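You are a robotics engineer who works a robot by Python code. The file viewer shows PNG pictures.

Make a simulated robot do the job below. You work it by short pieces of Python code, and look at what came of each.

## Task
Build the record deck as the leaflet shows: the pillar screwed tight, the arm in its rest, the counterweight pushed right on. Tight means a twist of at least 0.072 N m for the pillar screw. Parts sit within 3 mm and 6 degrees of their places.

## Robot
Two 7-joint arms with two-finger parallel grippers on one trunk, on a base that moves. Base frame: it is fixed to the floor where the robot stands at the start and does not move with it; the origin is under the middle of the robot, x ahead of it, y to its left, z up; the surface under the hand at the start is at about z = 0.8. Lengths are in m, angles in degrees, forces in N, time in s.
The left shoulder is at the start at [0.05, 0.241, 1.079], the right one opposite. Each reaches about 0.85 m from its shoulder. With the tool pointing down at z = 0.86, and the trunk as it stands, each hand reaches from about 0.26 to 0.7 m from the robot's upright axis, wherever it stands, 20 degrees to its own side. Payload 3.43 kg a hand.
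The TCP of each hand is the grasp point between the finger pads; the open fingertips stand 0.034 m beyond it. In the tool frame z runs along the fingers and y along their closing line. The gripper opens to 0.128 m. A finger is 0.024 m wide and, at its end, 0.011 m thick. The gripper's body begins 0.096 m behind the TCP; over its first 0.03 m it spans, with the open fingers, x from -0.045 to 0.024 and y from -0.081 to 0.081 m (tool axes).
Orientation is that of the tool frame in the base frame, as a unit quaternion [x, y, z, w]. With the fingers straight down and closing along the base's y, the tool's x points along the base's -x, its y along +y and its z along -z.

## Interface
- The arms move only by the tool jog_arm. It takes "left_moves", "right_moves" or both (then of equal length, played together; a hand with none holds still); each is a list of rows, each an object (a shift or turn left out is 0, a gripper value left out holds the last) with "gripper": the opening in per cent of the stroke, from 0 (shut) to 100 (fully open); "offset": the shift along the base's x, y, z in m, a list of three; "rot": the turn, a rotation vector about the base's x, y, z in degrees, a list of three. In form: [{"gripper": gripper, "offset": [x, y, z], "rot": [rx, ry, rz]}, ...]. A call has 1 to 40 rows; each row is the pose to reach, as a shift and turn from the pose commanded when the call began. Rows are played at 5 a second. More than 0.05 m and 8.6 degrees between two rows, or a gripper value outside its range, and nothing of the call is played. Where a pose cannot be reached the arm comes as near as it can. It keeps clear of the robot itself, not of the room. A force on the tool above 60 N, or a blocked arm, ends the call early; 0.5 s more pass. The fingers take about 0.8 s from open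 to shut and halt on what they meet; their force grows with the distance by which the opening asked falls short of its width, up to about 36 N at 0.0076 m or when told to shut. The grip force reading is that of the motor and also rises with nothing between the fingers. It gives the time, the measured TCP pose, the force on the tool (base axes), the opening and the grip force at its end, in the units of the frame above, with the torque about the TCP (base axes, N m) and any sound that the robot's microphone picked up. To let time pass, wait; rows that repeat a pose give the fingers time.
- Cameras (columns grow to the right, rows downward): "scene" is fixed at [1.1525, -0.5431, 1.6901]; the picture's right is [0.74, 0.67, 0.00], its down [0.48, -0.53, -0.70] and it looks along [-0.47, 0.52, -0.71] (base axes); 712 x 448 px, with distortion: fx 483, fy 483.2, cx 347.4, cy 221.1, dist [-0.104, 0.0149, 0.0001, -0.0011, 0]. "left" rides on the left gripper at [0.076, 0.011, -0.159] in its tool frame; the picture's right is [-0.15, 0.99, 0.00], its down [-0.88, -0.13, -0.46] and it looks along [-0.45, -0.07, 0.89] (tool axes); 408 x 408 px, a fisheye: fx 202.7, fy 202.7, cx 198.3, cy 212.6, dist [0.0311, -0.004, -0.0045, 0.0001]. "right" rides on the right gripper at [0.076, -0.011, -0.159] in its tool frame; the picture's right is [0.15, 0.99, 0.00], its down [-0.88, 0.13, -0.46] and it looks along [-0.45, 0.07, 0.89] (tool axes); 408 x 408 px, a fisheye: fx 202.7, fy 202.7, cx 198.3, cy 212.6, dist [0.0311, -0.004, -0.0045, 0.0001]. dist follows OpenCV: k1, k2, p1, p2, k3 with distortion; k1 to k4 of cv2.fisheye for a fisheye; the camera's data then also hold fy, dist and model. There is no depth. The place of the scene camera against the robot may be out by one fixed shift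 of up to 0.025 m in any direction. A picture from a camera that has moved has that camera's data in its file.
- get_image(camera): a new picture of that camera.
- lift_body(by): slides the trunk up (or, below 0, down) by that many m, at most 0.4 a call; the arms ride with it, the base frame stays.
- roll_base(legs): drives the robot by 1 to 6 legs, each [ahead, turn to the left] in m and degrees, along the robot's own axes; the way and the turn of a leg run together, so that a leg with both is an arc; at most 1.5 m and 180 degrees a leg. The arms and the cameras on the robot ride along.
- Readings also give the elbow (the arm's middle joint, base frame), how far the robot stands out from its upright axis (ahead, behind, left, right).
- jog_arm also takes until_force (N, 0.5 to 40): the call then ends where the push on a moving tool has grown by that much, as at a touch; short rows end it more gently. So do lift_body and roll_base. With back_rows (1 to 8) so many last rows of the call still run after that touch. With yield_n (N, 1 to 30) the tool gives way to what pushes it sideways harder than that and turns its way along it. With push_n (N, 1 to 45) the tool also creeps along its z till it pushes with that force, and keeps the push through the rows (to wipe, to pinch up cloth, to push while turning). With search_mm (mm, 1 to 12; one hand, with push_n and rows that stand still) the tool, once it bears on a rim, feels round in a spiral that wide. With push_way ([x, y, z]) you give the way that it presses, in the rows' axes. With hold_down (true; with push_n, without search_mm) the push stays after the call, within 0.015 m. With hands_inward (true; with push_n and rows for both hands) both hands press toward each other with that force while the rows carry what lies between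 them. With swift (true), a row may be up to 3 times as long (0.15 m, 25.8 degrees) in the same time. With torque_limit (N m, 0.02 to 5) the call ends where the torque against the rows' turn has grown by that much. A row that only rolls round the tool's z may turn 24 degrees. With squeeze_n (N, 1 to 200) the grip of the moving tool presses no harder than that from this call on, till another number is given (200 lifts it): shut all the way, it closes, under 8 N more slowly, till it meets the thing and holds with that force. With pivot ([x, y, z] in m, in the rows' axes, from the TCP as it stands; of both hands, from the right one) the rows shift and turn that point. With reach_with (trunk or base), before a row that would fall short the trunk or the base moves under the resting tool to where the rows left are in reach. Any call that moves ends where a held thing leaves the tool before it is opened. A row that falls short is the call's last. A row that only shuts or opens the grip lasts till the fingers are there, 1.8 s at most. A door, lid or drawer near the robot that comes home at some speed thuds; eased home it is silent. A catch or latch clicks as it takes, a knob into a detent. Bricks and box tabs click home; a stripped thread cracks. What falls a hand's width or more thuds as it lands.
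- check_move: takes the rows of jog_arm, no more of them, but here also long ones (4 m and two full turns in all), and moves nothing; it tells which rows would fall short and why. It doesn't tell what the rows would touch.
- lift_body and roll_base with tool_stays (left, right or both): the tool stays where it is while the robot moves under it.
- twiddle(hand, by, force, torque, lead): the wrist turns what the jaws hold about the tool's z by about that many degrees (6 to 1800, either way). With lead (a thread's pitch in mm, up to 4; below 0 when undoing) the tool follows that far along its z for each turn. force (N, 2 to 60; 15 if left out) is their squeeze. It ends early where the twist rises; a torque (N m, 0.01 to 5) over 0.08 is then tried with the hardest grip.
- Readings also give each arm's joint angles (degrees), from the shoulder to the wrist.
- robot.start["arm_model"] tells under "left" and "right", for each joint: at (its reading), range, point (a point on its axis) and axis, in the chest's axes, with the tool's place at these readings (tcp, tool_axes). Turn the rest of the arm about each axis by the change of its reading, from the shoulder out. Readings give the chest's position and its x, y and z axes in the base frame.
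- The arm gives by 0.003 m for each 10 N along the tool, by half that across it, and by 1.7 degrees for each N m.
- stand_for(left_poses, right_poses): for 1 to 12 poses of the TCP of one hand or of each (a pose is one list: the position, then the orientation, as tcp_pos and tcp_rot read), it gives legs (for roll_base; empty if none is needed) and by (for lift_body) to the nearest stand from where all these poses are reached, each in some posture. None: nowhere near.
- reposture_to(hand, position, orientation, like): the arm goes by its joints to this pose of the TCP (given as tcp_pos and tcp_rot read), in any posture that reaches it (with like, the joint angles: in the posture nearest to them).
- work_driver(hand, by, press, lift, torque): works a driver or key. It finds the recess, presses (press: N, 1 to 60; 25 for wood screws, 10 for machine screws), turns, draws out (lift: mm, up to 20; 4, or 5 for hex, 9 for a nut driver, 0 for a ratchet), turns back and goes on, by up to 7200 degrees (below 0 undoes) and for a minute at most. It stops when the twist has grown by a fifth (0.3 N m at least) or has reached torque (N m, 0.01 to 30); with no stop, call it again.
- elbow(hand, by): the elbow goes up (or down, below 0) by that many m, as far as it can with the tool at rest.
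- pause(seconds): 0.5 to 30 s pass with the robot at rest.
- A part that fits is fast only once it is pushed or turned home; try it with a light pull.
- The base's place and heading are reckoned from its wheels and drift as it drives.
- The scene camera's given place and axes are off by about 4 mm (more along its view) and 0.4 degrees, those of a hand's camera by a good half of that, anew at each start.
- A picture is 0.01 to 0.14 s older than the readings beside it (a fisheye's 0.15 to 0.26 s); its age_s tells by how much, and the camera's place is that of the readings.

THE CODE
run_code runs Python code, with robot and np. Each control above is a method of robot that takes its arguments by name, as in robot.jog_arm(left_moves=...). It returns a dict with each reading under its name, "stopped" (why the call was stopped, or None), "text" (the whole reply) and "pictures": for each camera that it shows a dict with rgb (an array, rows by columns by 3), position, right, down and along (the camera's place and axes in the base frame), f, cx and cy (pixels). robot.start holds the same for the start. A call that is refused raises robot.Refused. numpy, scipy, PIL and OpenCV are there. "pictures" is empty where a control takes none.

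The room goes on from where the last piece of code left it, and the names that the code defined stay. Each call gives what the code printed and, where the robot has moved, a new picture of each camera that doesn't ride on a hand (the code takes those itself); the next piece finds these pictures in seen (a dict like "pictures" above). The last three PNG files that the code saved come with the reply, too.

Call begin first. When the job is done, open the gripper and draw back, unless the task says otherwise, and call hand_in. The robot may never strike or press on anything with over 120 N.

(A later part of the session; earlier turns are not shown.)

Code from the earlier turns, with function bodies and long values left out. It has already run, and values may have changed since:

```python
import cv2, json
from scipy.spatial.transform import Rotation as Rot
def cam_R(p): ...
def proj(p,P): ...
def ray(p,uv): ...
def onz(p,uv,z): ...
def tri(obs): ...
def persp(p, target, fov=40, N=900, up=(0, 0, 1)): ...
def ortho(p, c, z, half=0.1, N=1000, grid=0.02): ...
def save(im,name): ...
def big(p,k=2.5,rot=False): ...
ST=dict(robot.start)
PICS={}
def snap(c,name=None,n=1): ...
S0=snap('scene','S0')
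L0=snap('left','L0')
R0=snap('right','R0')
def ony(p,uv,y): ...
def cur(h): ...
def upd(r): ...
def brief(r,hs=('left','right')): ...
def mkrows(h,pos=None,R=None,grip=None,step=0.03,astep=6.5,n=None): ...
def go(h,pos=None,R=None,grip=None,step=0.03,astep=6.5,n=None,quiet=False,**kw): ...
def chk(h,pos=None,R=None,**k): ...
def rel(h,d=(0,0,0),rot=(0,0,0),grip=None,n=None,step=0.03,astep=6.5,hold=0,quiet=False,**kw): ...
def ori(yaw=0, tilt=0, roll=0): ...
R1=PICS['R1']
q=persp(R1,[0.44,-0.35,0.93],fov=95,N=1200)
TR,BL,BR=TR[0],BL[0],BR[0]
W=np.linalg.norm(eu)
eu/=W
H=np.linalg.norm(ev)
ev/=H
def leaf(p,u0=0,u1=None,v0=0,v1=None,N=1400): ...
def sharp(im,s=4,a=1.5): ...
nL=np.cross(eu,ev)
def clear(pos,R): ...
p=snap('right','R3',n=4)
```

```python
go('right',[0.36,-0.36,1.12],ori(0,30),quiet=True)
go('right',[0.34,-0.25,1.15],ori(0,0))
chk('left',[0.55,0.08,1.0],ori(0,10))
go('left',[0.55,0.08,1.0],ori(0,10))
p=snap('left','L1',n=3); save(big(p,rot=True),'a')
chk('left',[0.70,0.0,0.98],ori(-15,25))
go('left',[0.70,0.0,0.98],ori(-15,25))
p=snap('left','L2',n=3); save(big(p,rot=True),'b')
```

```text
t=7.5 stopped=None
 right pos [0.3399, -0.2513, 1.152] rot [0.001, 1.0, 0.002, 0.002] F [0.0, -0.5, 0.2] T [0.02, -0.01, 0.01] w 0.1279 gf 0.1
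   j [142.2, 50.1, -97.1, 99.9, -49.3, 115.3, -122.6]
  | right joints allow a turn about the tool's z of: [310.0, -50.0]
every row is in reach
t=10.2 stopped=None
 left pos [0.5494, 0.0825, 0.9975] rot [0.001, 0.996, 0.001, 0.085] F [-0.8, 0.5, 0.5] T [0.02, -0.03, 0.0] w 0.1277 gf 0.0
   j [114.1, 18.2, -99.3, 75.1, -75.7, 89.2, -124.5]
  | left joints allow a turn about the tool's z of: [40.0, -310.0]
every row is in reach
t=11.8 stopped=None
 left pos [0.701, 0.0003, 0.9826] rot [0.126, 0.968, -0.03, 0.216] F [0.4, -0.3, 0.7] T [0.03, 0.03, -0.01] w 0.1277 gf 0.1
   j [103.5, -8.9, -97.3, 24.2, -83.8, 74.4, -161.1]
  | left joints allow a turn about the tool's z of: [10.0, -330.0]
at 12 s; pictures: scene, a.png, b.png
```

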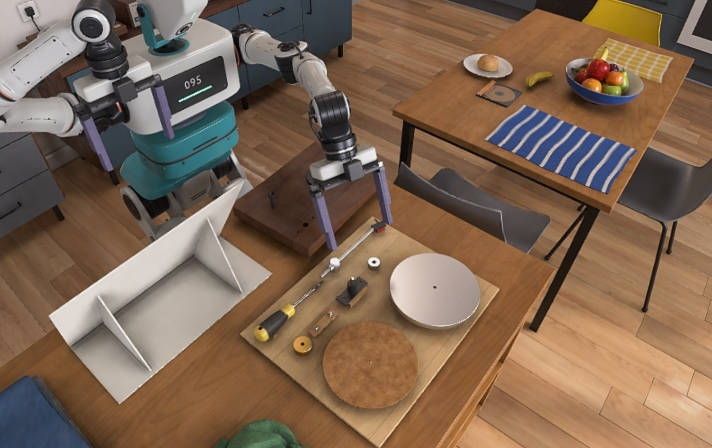

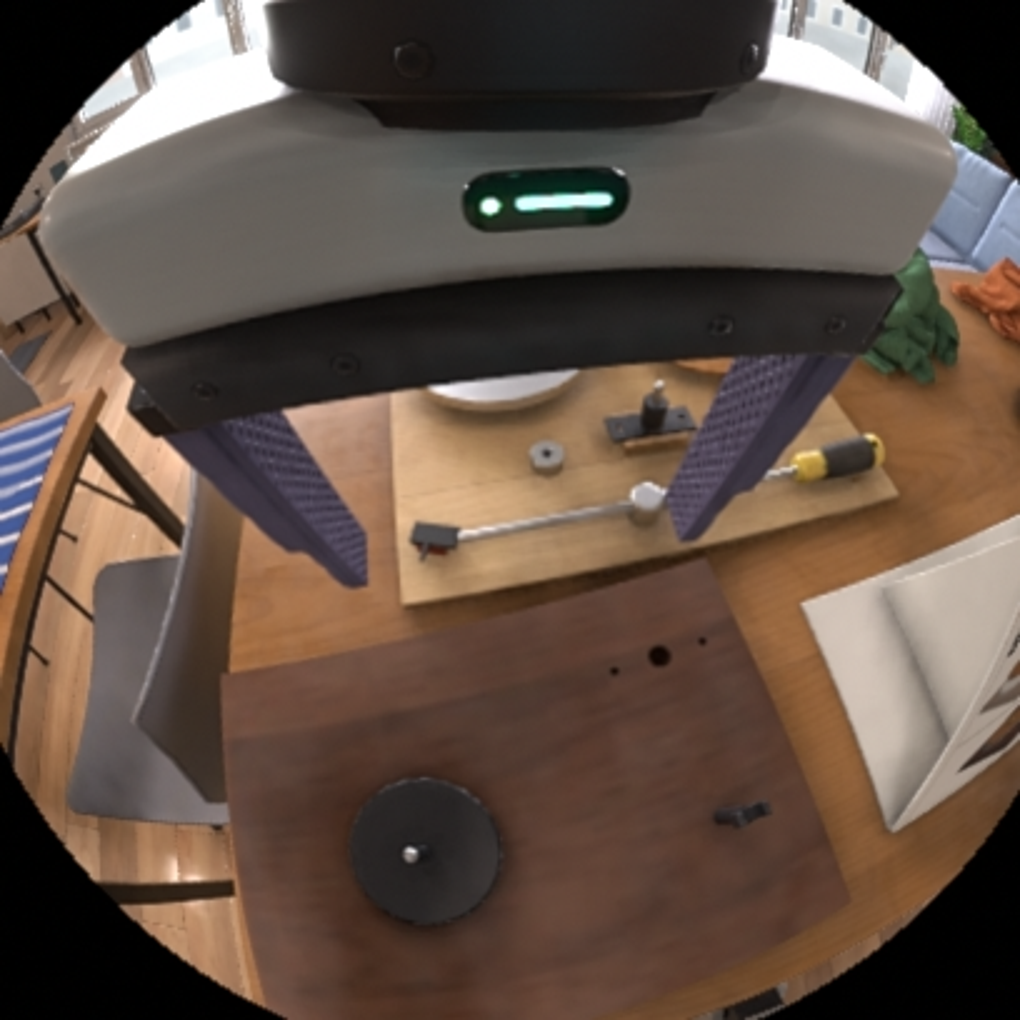

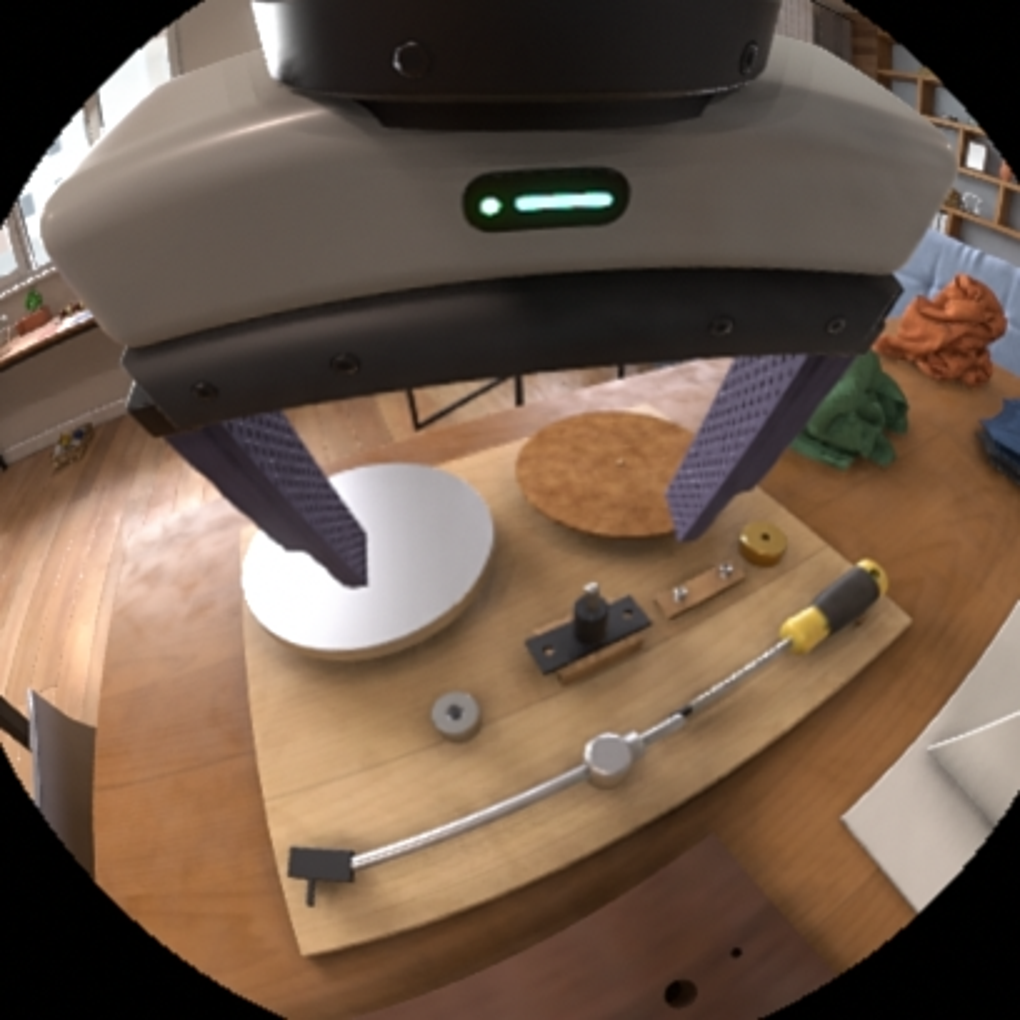

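```python
L1=PICS['L1'];L2=PICS['L2']
def B(u,v,k=2.5): return ((u+.5)/k-.5,(v+.5)/k-.5)
def BRot(u,v,k=2.5): return B(408*k-1-u,408*k-1-v,k)
for uv in [(650,342),(400,392),(200,445),(0,517)]: print('edge L0',onz(L0,B(*uv),0.8))
for uv in [(915,408),(600,335),(300,313),(0,337)]: print('edge R0',onz(R0,B(*uv),0.8))
print('wheel',tri([(L0,B(480,290)),(R0,B(690,286))]), tri([(L0,B(335,320)),(R0,B(525,252))]))
print('chest',tri([(L0,B(352,183)),(R0,B(900,120))]))
print('hole',tri([(L1,BRot(659,656)),(L2,BRot(680,992)),(L0,B(418,609))]))
print('hole r',tri([(L1,BRot(702,641)),(L2,BRot(736,952)),(L0,B(394,614))]))
print('hole l',tri([(L1,BRot(614,671)),(L0,B(443,605))]))
print('spindle',tri([(L1,BRot(411,855)),(L0,B(540,538))]))
print('weight top',tri([(L1,BRot(547,454)),(L2,BRot(455,712))]))
print('hub top',tri([(L1,BRot(647,494)),(L2,BRot(608,753))]))
print('pin top',tri([(L1,BRot(660,384)),(L2,BRot(592,587))]))
print('tray corner',tri([(L1,BRot(403,603)),(L2,BRot(303,953))]),tri([(L1,BRot(898,493)),(L2,BRot(911,620))]))
print(ST['stands out'],ST['chest position'],ST['robot x, y, heading'])
save(persp(L2,[0.85,0.05,0.82],fov=60,N=1000),'a')
save(persp(L1,[0.78,0.0,0.82],fov=50,N=1000),'b')
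S1=snap('scene','S1',n=6)
save(persp(S1,[0.87,-0.05,0.82],fov=30,N=1200),'c')
```

```text
edge L0 [0.2647 0.2991 0.8   ]
edge L0 [0.2821 0.0341 0.8   ]
edge L0 [ 0.2928 -0.2223  0.8   ]
edge L0 [ 0.3121 -0.6956  0.8   ]
edge R0 [0.2696 0.2971 0.8   ]
edge R0 [ 0.2873 -0.0716  0.8   ]
edge R0 [ 0.2998 -0.3302  0.8   ]
edge R0 [ 0.3175 -0.7394  0.8   ]
wheel (array([0.1948, 0.1239, 0.4574]), [array([0.5, 1.1]), array([-0.1, -1.3])]) (array([ 0.1966, -0.1316,  0.4412]), [array([0.5, 0.8]), array([-0.2, -1.1])])
chest (array([0.0931, 0.0612, 0.9638]), [array([-2.4, -3.6]), array([-0.1,  4.6])])
hole (array([0.5286, 0.0066, 0.8369]), [array([ 0.9, -0.1]), array([-2.1,  0.8]), array([ 0.3, -0. ])])
hole r (array([ 0.5318, -0.0238,  0.8373]), [array([ 0.8, -0.2]), array([-2. ,  1.1]), array([ 0.4, -0.1])])
hole l (array([0.5242, 0.0366, 0.8404]), [array([0.4, 0.2]), array([-0.2, -0.1])])
spindle (array([0.4334, 0.158 , 0.8776]), [array([-0.4,  0. ]), array([0.2, 0. ])])
weight top (array([0.7218, 0.0442, 0.814 ]), [array([0.9, 0.1]), array([-1.3,  0.1])])
hub top (array([ 0.6559, -0.0223,  0.8293]), [array([ 0.9, -0.2]), array([-1.2,  0.5])])
pin top (array([ 0.7444, -0.0573,  0.8584]), [array([ 0.8, -0.4]), array([-1. ,  0.7])])
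tray corner (array([0.6092, 0.1719, 0.8014]), [array([0.8, 0.4]), array([-1.3, -0.3])]) (array([ 0.6301, -0.2904,  0.8003]), [array([ 0.4, -0.5]), array([-0.3,  0.7])])
[0.743, 0.28, 0.299, 0.531] [-0.0003, 0.0006, 1.0795] [0.0003, 0.0015, -0.2]
at 12 s; pictures: a.png, b.png, c.png
```

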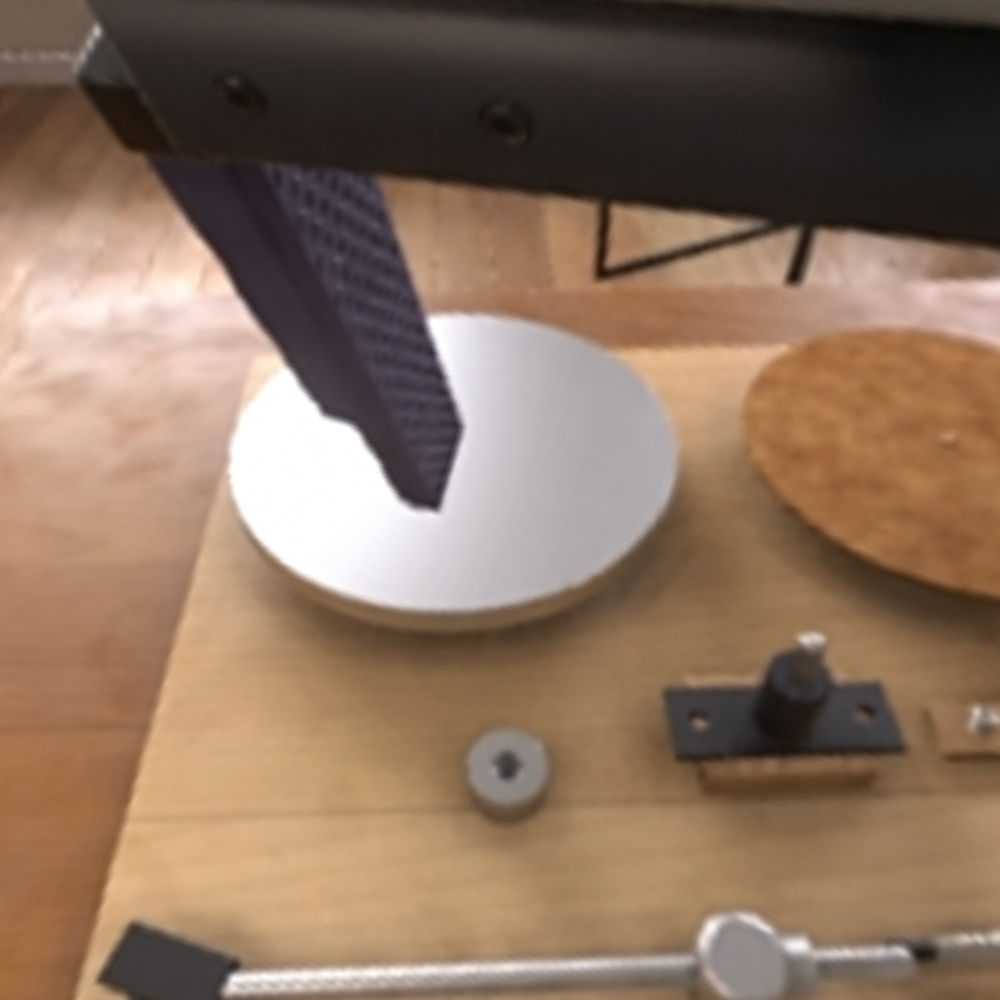

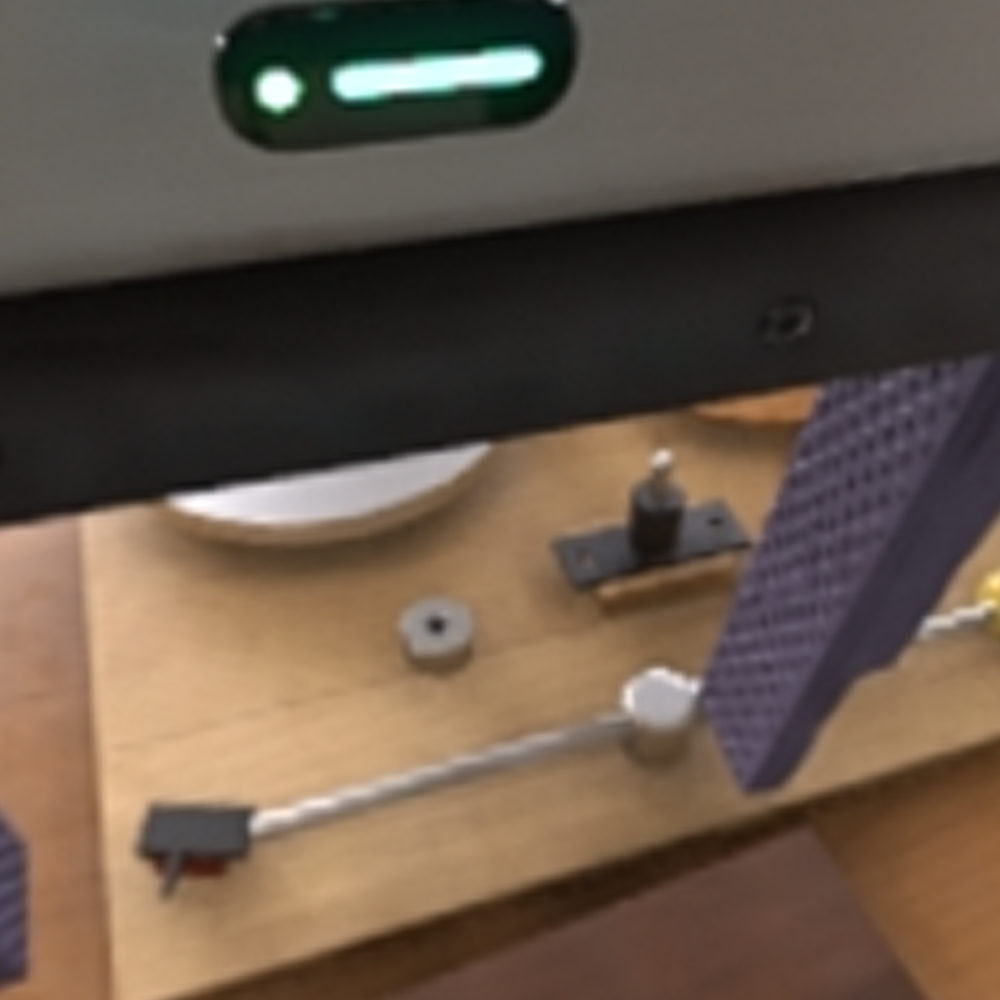

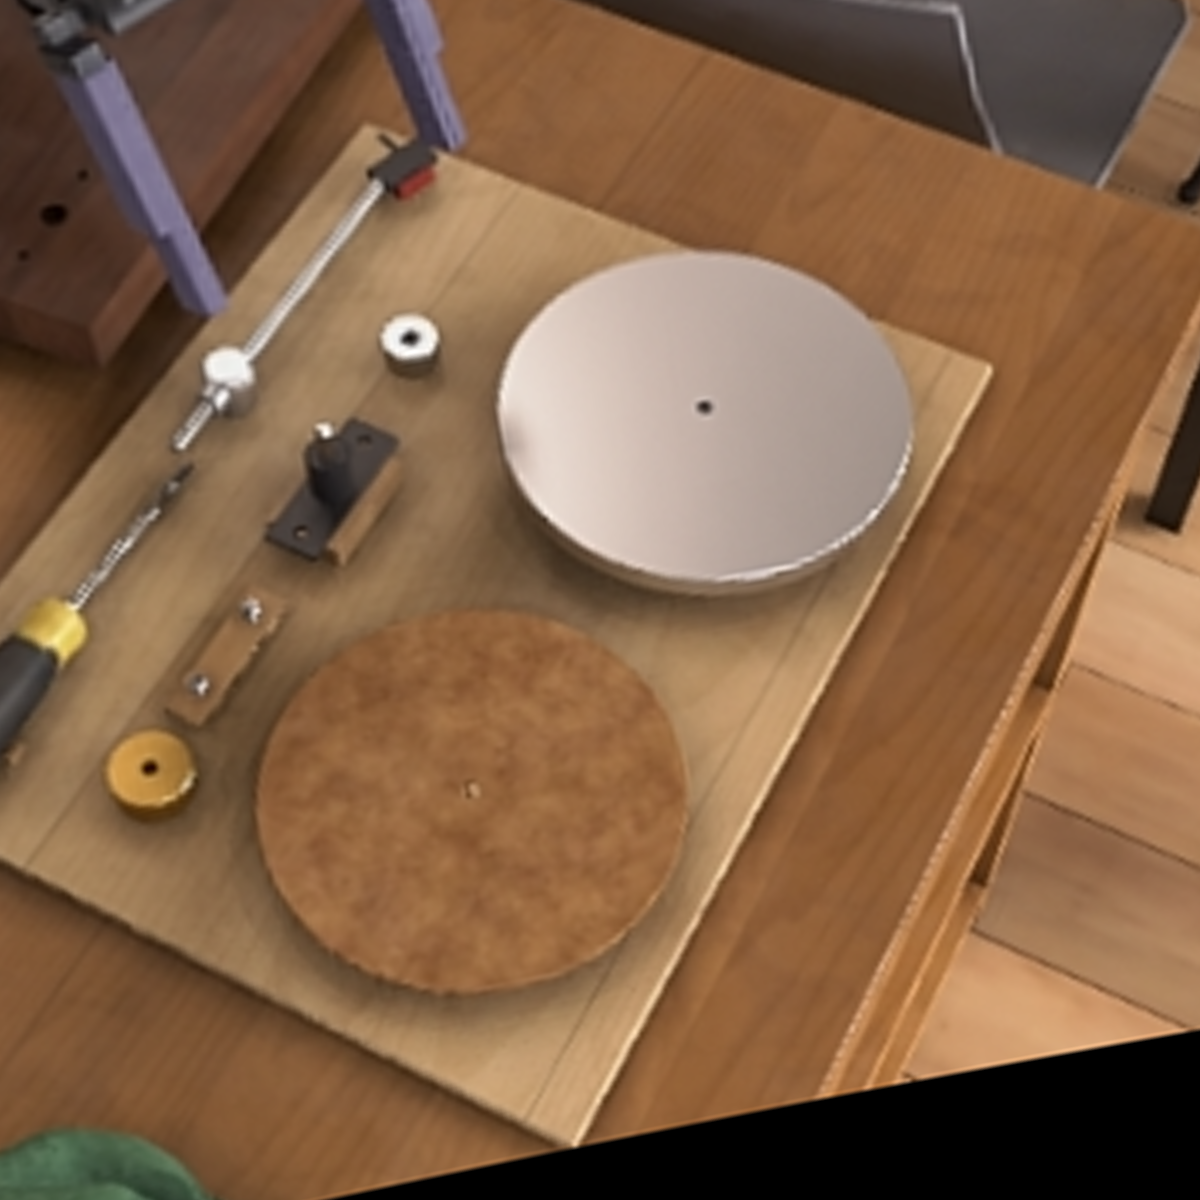

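```python
def intool(p):
    R=Rot.from_quat(p['rot']); 
    return R.inv().apply(p['position']-p['tcp']), (R.inv()*Rot.from_matrix(cam_R(p))).as_rotvec(degrees=True)
for k in ['L0','L1','L2','R0','R1','R2','R3']: print(k,intool(PICS[k]))
chk('left',[0.68,0.10,0.92],ori(-15,60))
chk('left',[0.70,0.10,0.90],ori(-15,70))
chk('right',[0.2,-0.45,1.0],ori(0,0))
chk('right',[0.2,-0.45,0.85],ori(0,0))
```

```text
L0 (array([ 0.0768,  0.0131, -0.1605]), array([-20.0312, -23.2116,  96.3838]))
L1 (array([ 0.0769,  0.0121, -0.1595]), array([-20.1711, -23.1943,  96.4825]))
L2 (array([ 0.0786,  0.0119, -0.1589]), array([-19.998 , -23.292 ,  96.4251]))
R0 (array([ 0.0783, -0.0107, -0.1588]), array([-22.3862, -19.5227,  79.9491]))
R1 (array([ 0.077 , -0.0103, -0.1576]), array([-22.3909, -19.3054,  80.0812]))
R2 (array([ 0.0759, -0.0111, -0.1603]), array([-22.2352, -19.3046,  80.0253]))
R3 (array([ 0.076 , -0.0108, -0.159 ]), array([-22.4125, -19.1778,  79.8419]))
every row is in reach
left hand would fall short: row 7 (row 7: joint 5 at its end (1 is at the shoulder); short by 0.007 m and 2.0 degrees; another posture of the arm reaches the last pose; with reach_with the robot looks for a place from which the rows are in reach)
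right hand would fall short: row 6, 7, 8, 9, 10 (row 6: joint 1, 6 at its end (1 is at the shoulder); short by 0.026 m and 0.0 degrees; another posture of the arm reaches the last pose; with reach_with the robot looks for a place from which the rows are in reach)
every row is in reach
at 12 s; pictures: scene
```

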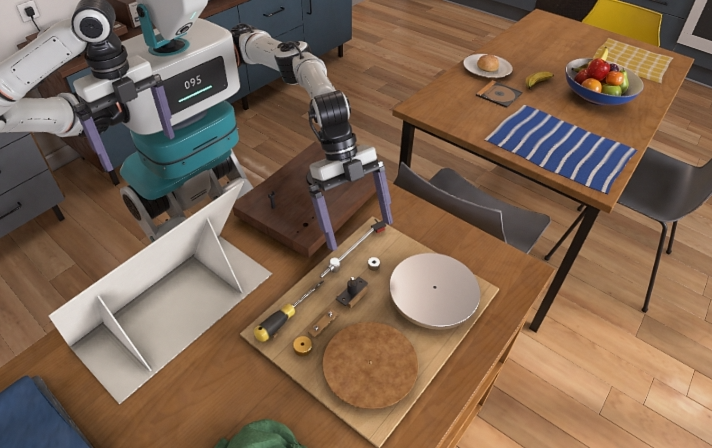

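```python
go('left',[0.68,0.10,0.97],ori(-15,55),quiet=True)
go('left',[0.70,0.08,0.925],ori(-15,62))
p=snap('left','L3',n=4); save(big(p,rot=True),'a')
save(persp(p,[0.82,0.03,0.82],fov=55,N=1100),'b')
save(persp(p,[0.76,-0.15,0.82],fov=45,N=1100),'c')
```

```text
t=14.3 stopped=None
 left pos [0.7005, 0.0785, 0.9254] rot [0.113, 0.849, -0.069, 0.511] F [0.2, -0.4, 0.0] T [0.01, 0.0, -0.01] w 0.1277 gf 0.0
   j [98.2, 28.0, -109.5, 88.6, -147.0, 41.7, -98.4]
  | left joints allow a turn about the tool's z of: [120.0, -320.0]
at 14 s; pictures: scene, a.png, b.png, c.png
```

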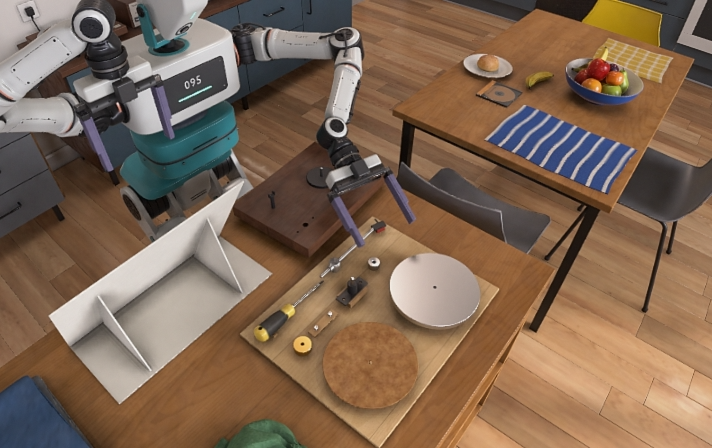

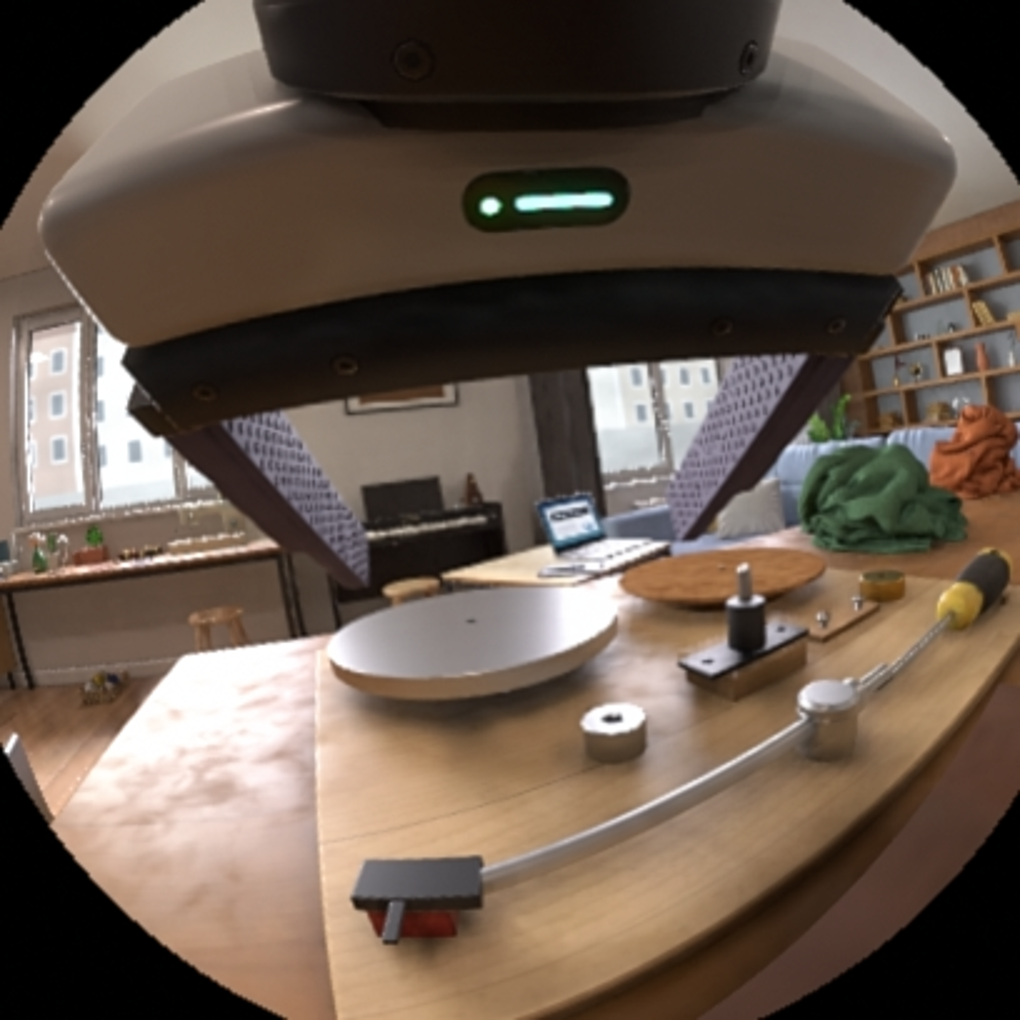

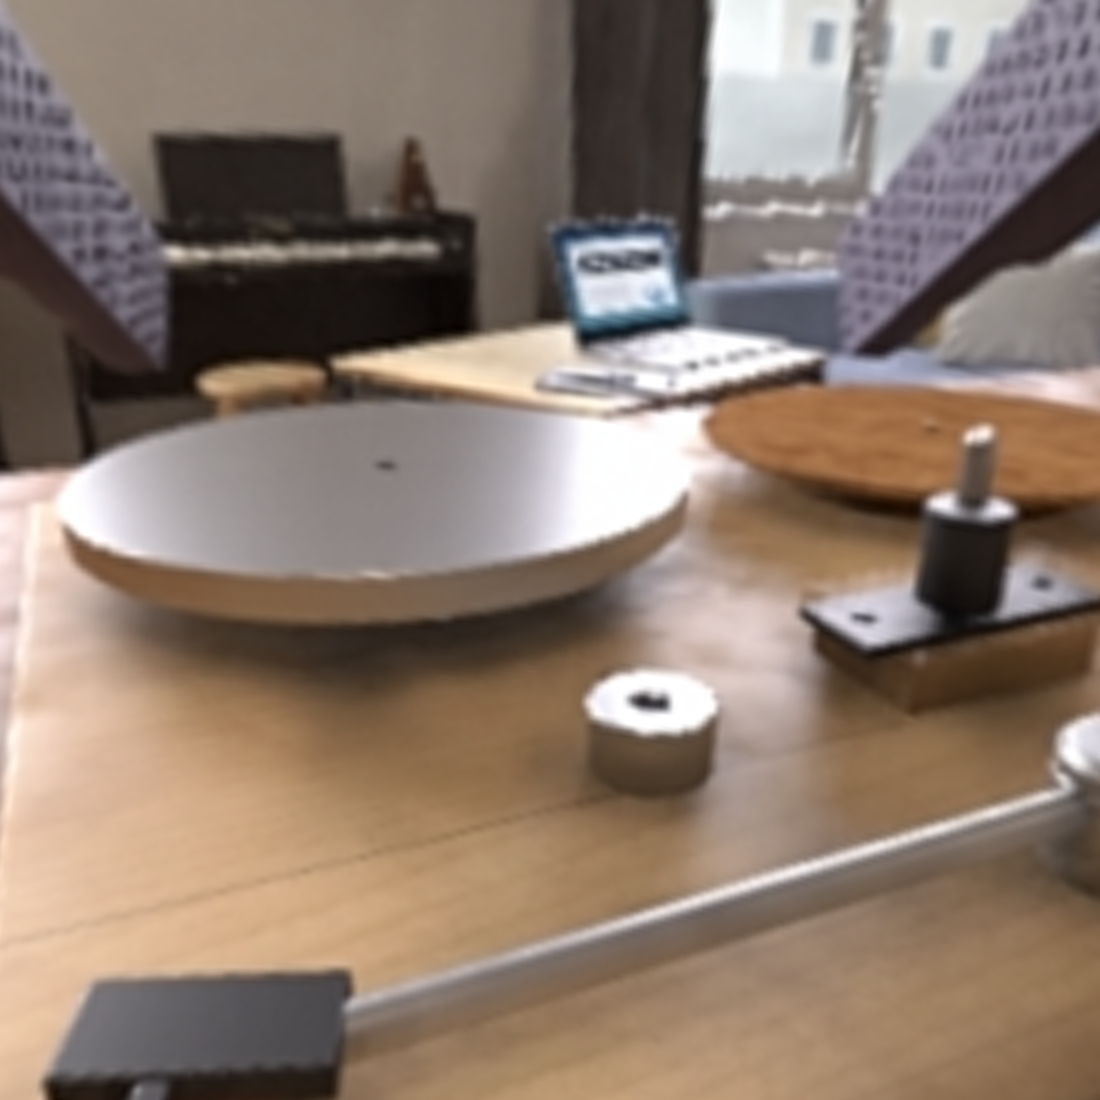

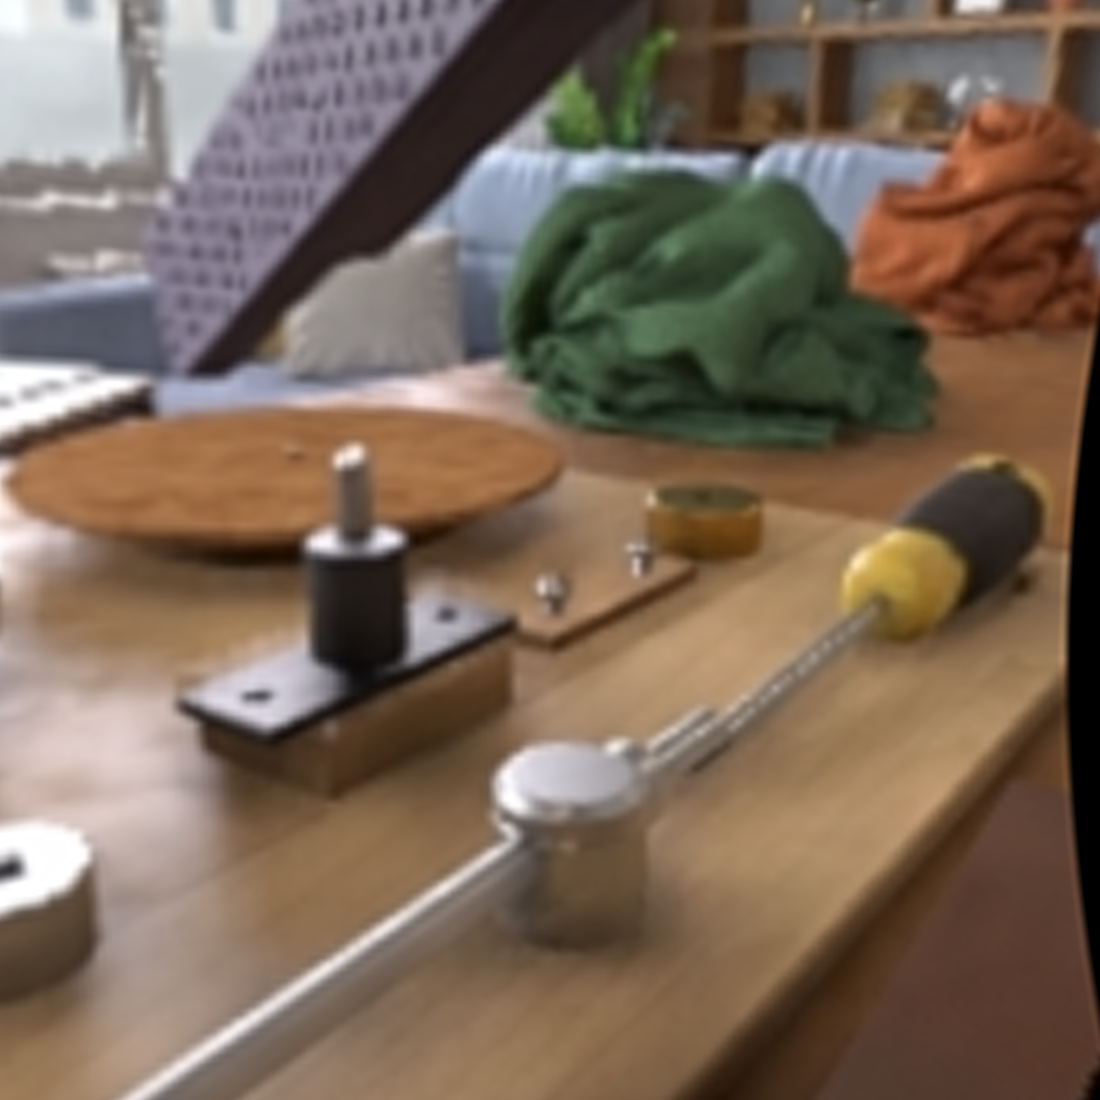

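```python
go('left',[0.60,0.12,1.02],ori(-10,30),quiet=True)
go('right',[0.27,-0.36,1.08],ori(0,0),quiet=True)
chk('right',[0.19,-0.47,0.86],ori(0,0))
go('right',[0.19,-0.47,0.86],ori(0,0))
p=snap('right','R4',n=2); save(big(p,rot=True),'a')
```

```text
right hand would fall short: row 1, 2, 3, 4, 5, 6, 7, 8, 9 (row 1: joint 1, 6 at its end (1 is at the shoulder); short by 0.025 m and 0.0 degrees; another posture of the arm reaches the last pose; with reach_with the robot looks for a place from which the rows are in reach)
t=17.8 stopped=None
 right pos [0.2765, -0.3525, 1.0796] rot [-0.002, 1.0, -0.001, -0.001] F [-0.2, 1.0, 0.0] T [-0.02, -0.01, 0.02] w 0.1279 gf 0.1
   j [169.7, 73.6, -128.0, 118.6, -52.9, 115.1, -134.1]
  | right hand out of reach, approached as far as the arm can: row 1 (row 1: joint 1, 6 at its end (1 is at the shoulder); short by 0.025 m and 0.0 degrees)
  | right joints allow a turn about the tool's z of: [300.0, -30.0]
at 18 s; pictures: scene, a.png
```

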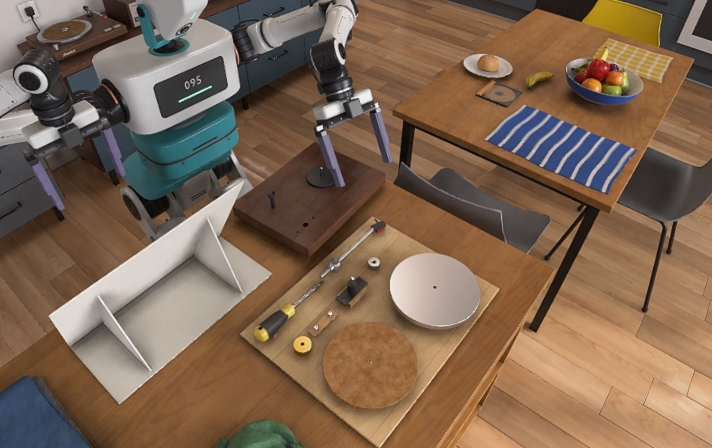

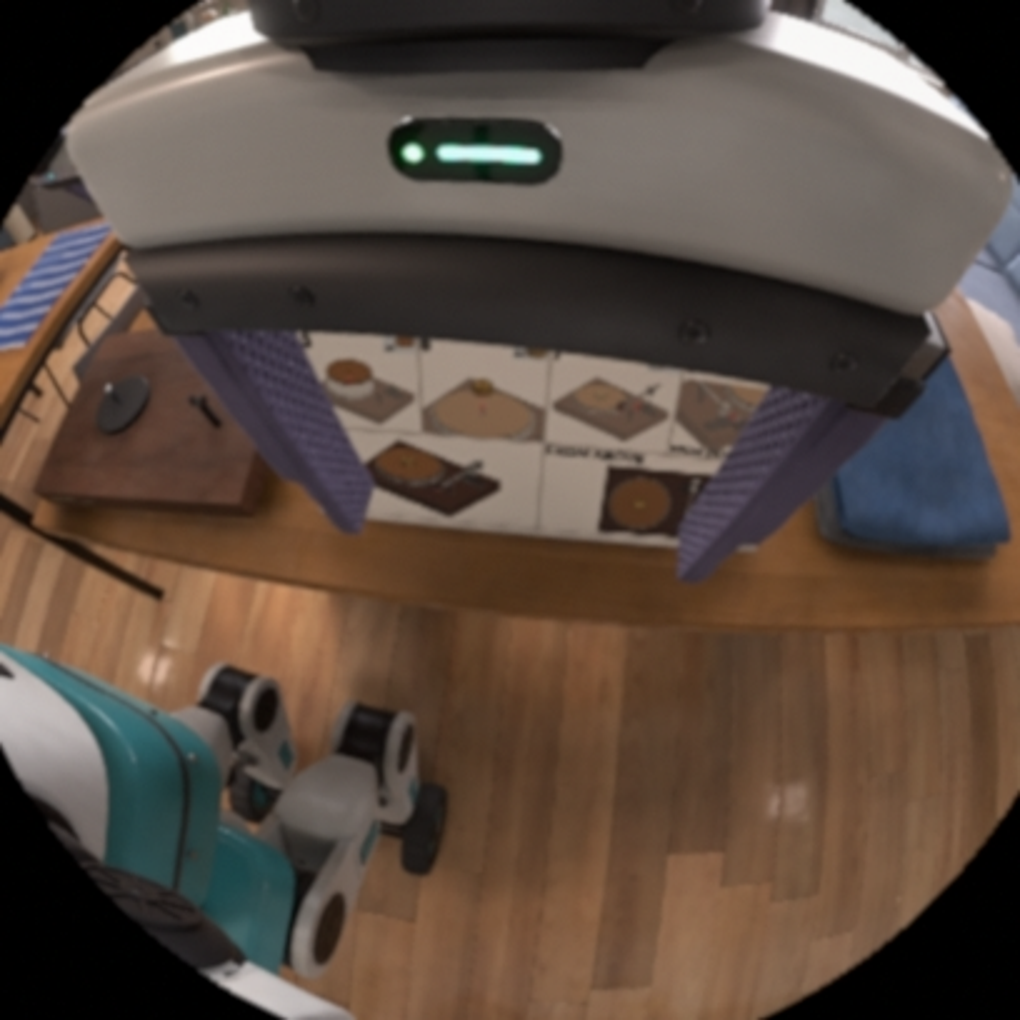

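```python
R4=PICS['R4']
print(R4['position'])
S2=snap('scene','S2',n=3)
save(persp(S2,[0.1,0.0,0.75],fov=32,N=1000),'a')
save(persp(R4,[0.05,-0.1,0.7],fov=70,N=1000,up=(1,0,0)),'b')
for uv in [(0,645),(60,660),(130,700),(195,735),(215,770),(222,810),(290,870),(375,765),(240,665),(380,705),(440,790),(345,910)]:
    v=ray(R4,BRot(*uv)); print(uv,[np.round(R4['position']+v*(z-R4['position'][2])/v[2],3) for z in (0.85,0.8,0.7,0.5)])
for uv in [(455,215),(400,243),(300,265),(200,280)]:
    print('L0',uv,[np.round(onz(L0,B(*uv),z),3) for z in (0.85,0.8,0.75)])
for uv in [(590,110),(700,170),(800,205),(940,208)]:
    print('R0',uv,[np.round(onz(R0,B(*uv),z),3) for z in (0.85,0.8,0.75)])
```

```text
[ 0.1994 -0.3639  1.2389]
(0, 645) [array([0.113, 0.209, 0.85 ]), array([0.102, 0.282, 0.8  ]), array([0.079, 0.43 , 0.7  ]), array([0.035, 0.724, 0.5  ])]
(60, 660) [array([0.135, 0.09 , 0.85 ]), array([0.127, 0.148, 0.8  ]), array([0.111, 0.265, 0.7  ]), array([0.078, 0.499, 0.5  ])]
(130, 700) [array([ 0.133, -0.022,  0.85 ]), array([0.124, 0.022, 0.8  ]), array([0.107, 0.11 , 0.7  ]), array([0.072, 0.286, 0.5  ])]
(195, 735) [array([ 0.128, -0.102,  0.85 ]), array([ 0.119, -0.069,  0.8  ]), array([ 0.1  , -0.001,  0.7  ]), array([0.063, 0.133, 0.5  ])]
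(215, 770) [array([ 0.106, -0.129,  0.85 ]), array([ 0.094, -0.099,  0.8  ]), array([ 0.07 , -0.038,  0.7  ]), array([0.022, 0.083, 0.5  ])]
(222, 810) [array([ 0.075, -0.143,  0.85 ]), array([ 0.059, -0.114,  0.8  ]), array([ 0.027, -0.057,  0.7  ]), array([-0.036,  0.057,  0.5  ])]
(290, 870) [array([ 0.047, -0.21 ,  0.85 ]), array([ 0.028, -0.19 ,  0.8  ]), array([-0.011, -0.151,  0.7  ]), array([-0.089, -0.071,  0.5  ])]
(375, 765) [array([ 0.151, -0.262,  0.85 ]), array([ 0.145, -0.248,  0.8  ]), array([ 0.132, -0.222,  0.7  ]), array([ 0.107, -0.169,  0.5  ])]
(240, 665) [array([ 0.198, -0.129,  0.85 ]), array([ 0.198, -0.099,  0.8  ]), array([ 0.197, -0.039,  0.7  ]), array([0.197, 0.082, 0.5  ])]
(380, 705) [array([ 0.197, -0.256,  0.85 ]), array([ 0.197, -0.242,  0.8  ]), array([ 0.196, -0.214,  0.7  ]), array([ 0.195, -0.159,  0.5  ])]
(440, 790) [array([ 0.143, -0.313,  0.85 ]), array([ 0.136, -0.306,  0.8  ]), array([ 0.121, -0.293,  0.7  ]), array([ 0.093, -0.267,  0.5  ])]
(345, 910) [array([ 0.029, -0.258,  0.85 ]), array([ 0.007, -0.245,  0.8  ]), array([-0.037, -0.217,  0.7  ]), array([-0.124, -0.163,  0.5  ])]
L0 (455, 215) [array([0.121, 0.123, 0.85 ]), array([0.113, 0.121, 0.8  ]), array([0.105, 0.118, 0.75 ])]
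L0 (400, 243) [array([0.137, 0.071, 0.85 ]), array([0.131, 0.063, 0.8  ]), array([0.124, 0.055, 0.75 ])]
L0 (300, 265) [array([ 0.134, -0.025,  0.85 ]), array([ 0.128, -0.043,  0.8  ]), array([ 0.122, -0.062,  0.75 ])]
L0 (200, 280) [array([ 0.117, -0.133,  0.85 ]), array([ 0.109, -0.163,  0.8  ]), array([ 0.101, -0.193,  0.75 ])]
R0 (590, 110) [array([ 0.115, -0.118,  0.85 ]), array([ 0.095, -0.112,  0.8  ]), array([ 0.076, -0.106,  0.75 ])]
R0 (700, 170) [array([ 0.14 , -0.029,  0.85 ]), array([ 0.124, -0.012,  0.8  ]), array([0.108, 0.005, 0.75 ])]
R0 (800, 205) [array([0.138, 0.06 , 0.85 ]), array([0.122, 0.089, 0.8  ]), array([0.106, 0.118, 0.75 ])]
R0 (940, 208) [array([0.073, 0.217, 0.85 ]), array([0.048, 0.266, 0.8  ]), array([0.023, 0.316, 0.75 ])]
at 18 s; pictures: a.png, b.png
```

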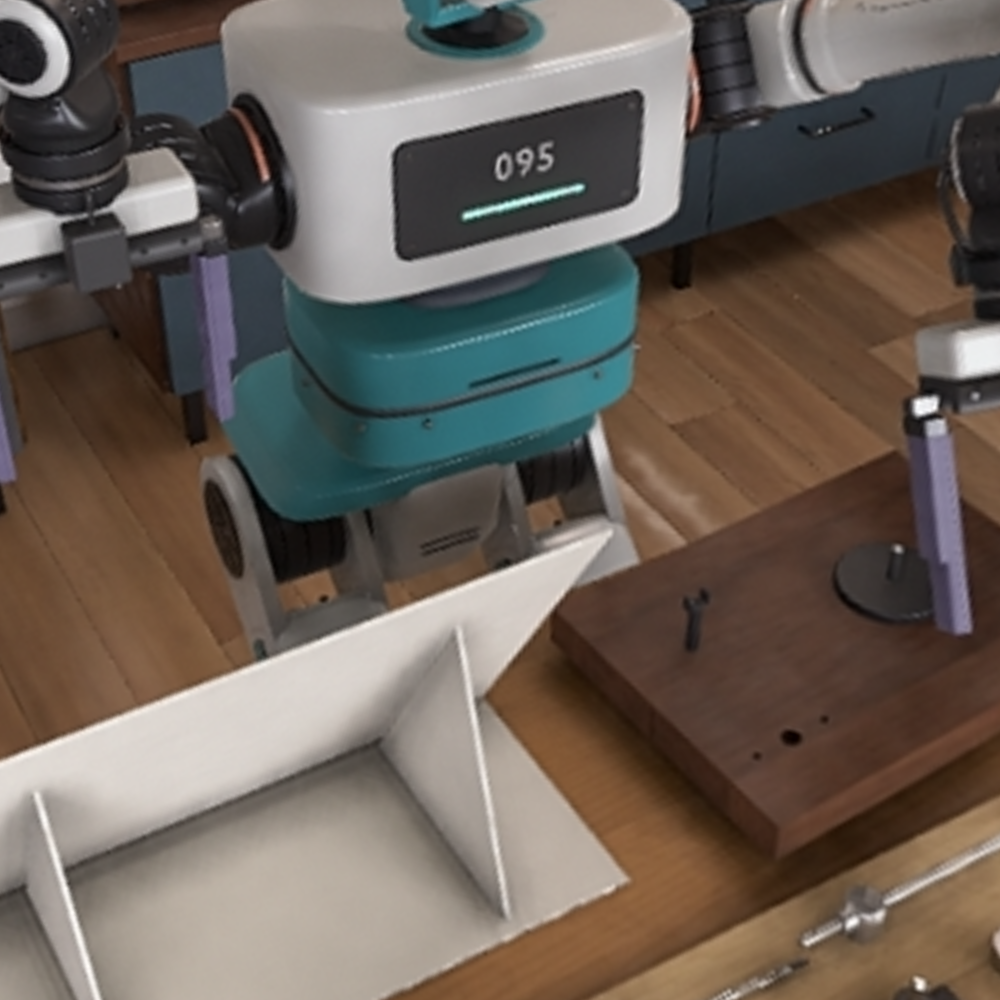

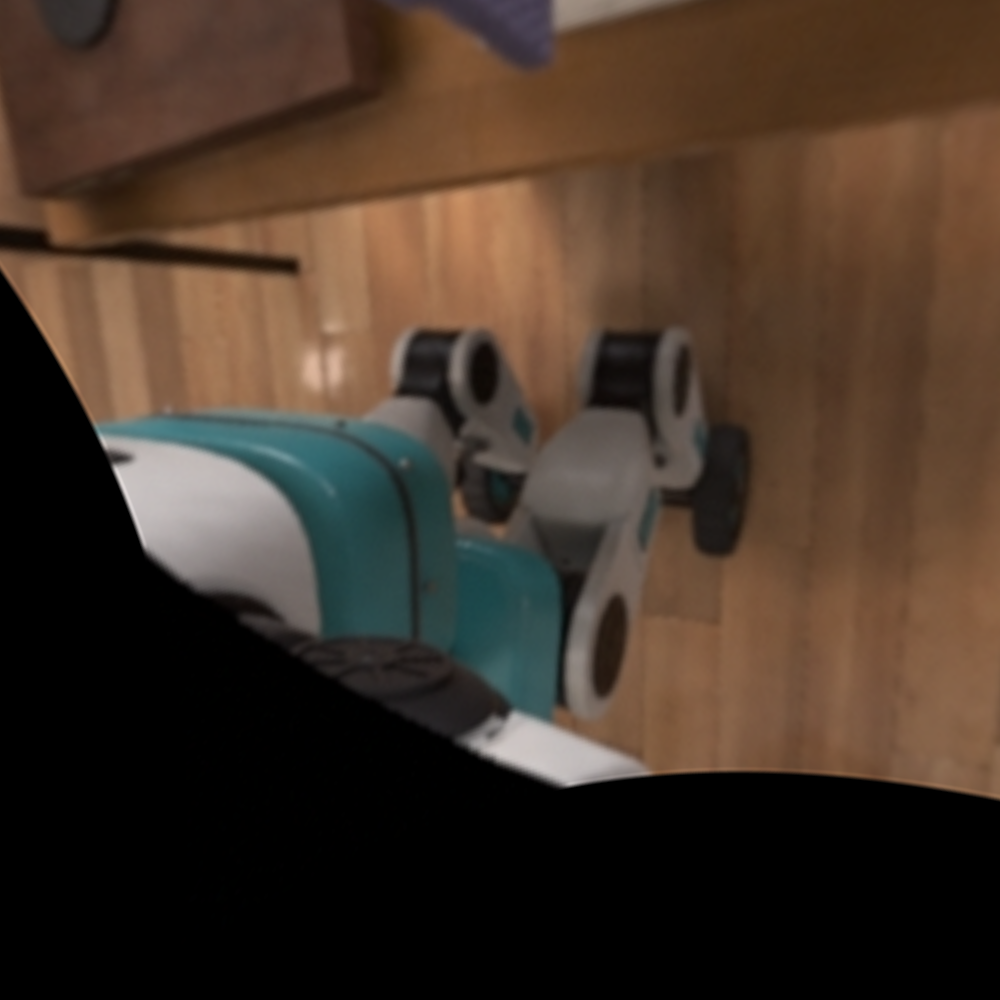

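```python
go('right',[0.33,-0.22,1.08],ori(0,0))
r=robot.elbow(hand='right',by=-0.08); upd(r); brief(r,('right',)); print(r['right_elbow'])
go('left',[0.36,0.34,1.08],ori(15,0))
print(ST['left_elbow'])
r=robot.roll_base(legs=[[0,-24],[0.095,0],[0,-10]]); upd(r); brief(r)
print(r['robot x, y, heading'],r['chest position'],r['chest axes'])
```

```text
t=19.3 stopped=None
 right pos [0.3298, -0.2201, 1.0792] rot [0.0, 1.0, 0.0, -0.001] F [-0.3, -0.4, 0.3] T [0.0, -0.04, -0.05] w 0.1279 gf 0.0
   j [149.5, 49.6, -113.6, 113.6, -47.3, 98.1, -120.8]
  | right joints allow a turn about the tool's z of: [300.0, -60.0]
t=20.8 stopped=None
 right pos [0.3295, -0.2202, 1.08] rot [0.0, 1.0, 0.001, 0.0] F [0.5, -0.2, -0.6] T [0.02, -0.02, 0.0] w 0.1279 gf 0.1
   j [118.0, 51.4, -75.0, 113.6, -56.5, 114.5, -107.8]
[0.2332, -0.4717, 1.181]
t=23.7 stopped=None
 left pos [0.3564, 0.3375, 1.0812] rot [-0.128, 0.992, 0.002, 0.002] F [-0.4, -0.1, 0.0] T [0.0, 0.03, -0.02] w 0.1277 gf 0.1
   j [141.0, 65.3, -106.4, 106.3, -60.9, 112.9, -121.4]
  | left joints allow a turn about the tool's z of: [50.0, -290.0]
[0.1482, 0.5129, 1.1902]
t=26.9 stopped=None
 left pos [0.5716, 0.0398, 1.0807] rot [0.169, 0.986, 0.002, 0.001] F [-0.1, 0.5, 0.1] T [0.01, 0.0, 0.01] w 0.1277 gf 0.1
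   j [140.8, 65.1, -106.3, 106.3, -60.9, 113.0, -121.3]
 right pos [0.2371, -0.4059, 1.0809] rot [0.293, 0.956, 0.001, 0.001] F [0.6, 0.0, -0.3] T [0.02, -0.01, 0.01] w 0.1279 gf 0.0
   j [117.9, 51.4, -75.1, 113.9, -56.6, 114.3, -107.7]
[0.0898, -0.037, -34.2] [0.0879, -0.0392, 1.0804] [[0.8278, -0.561, 0.0001], [0.561, 0.8278, -0.0002], [0.0, 0.0002, 1.0]]
at 27 s; pictures: scene
```

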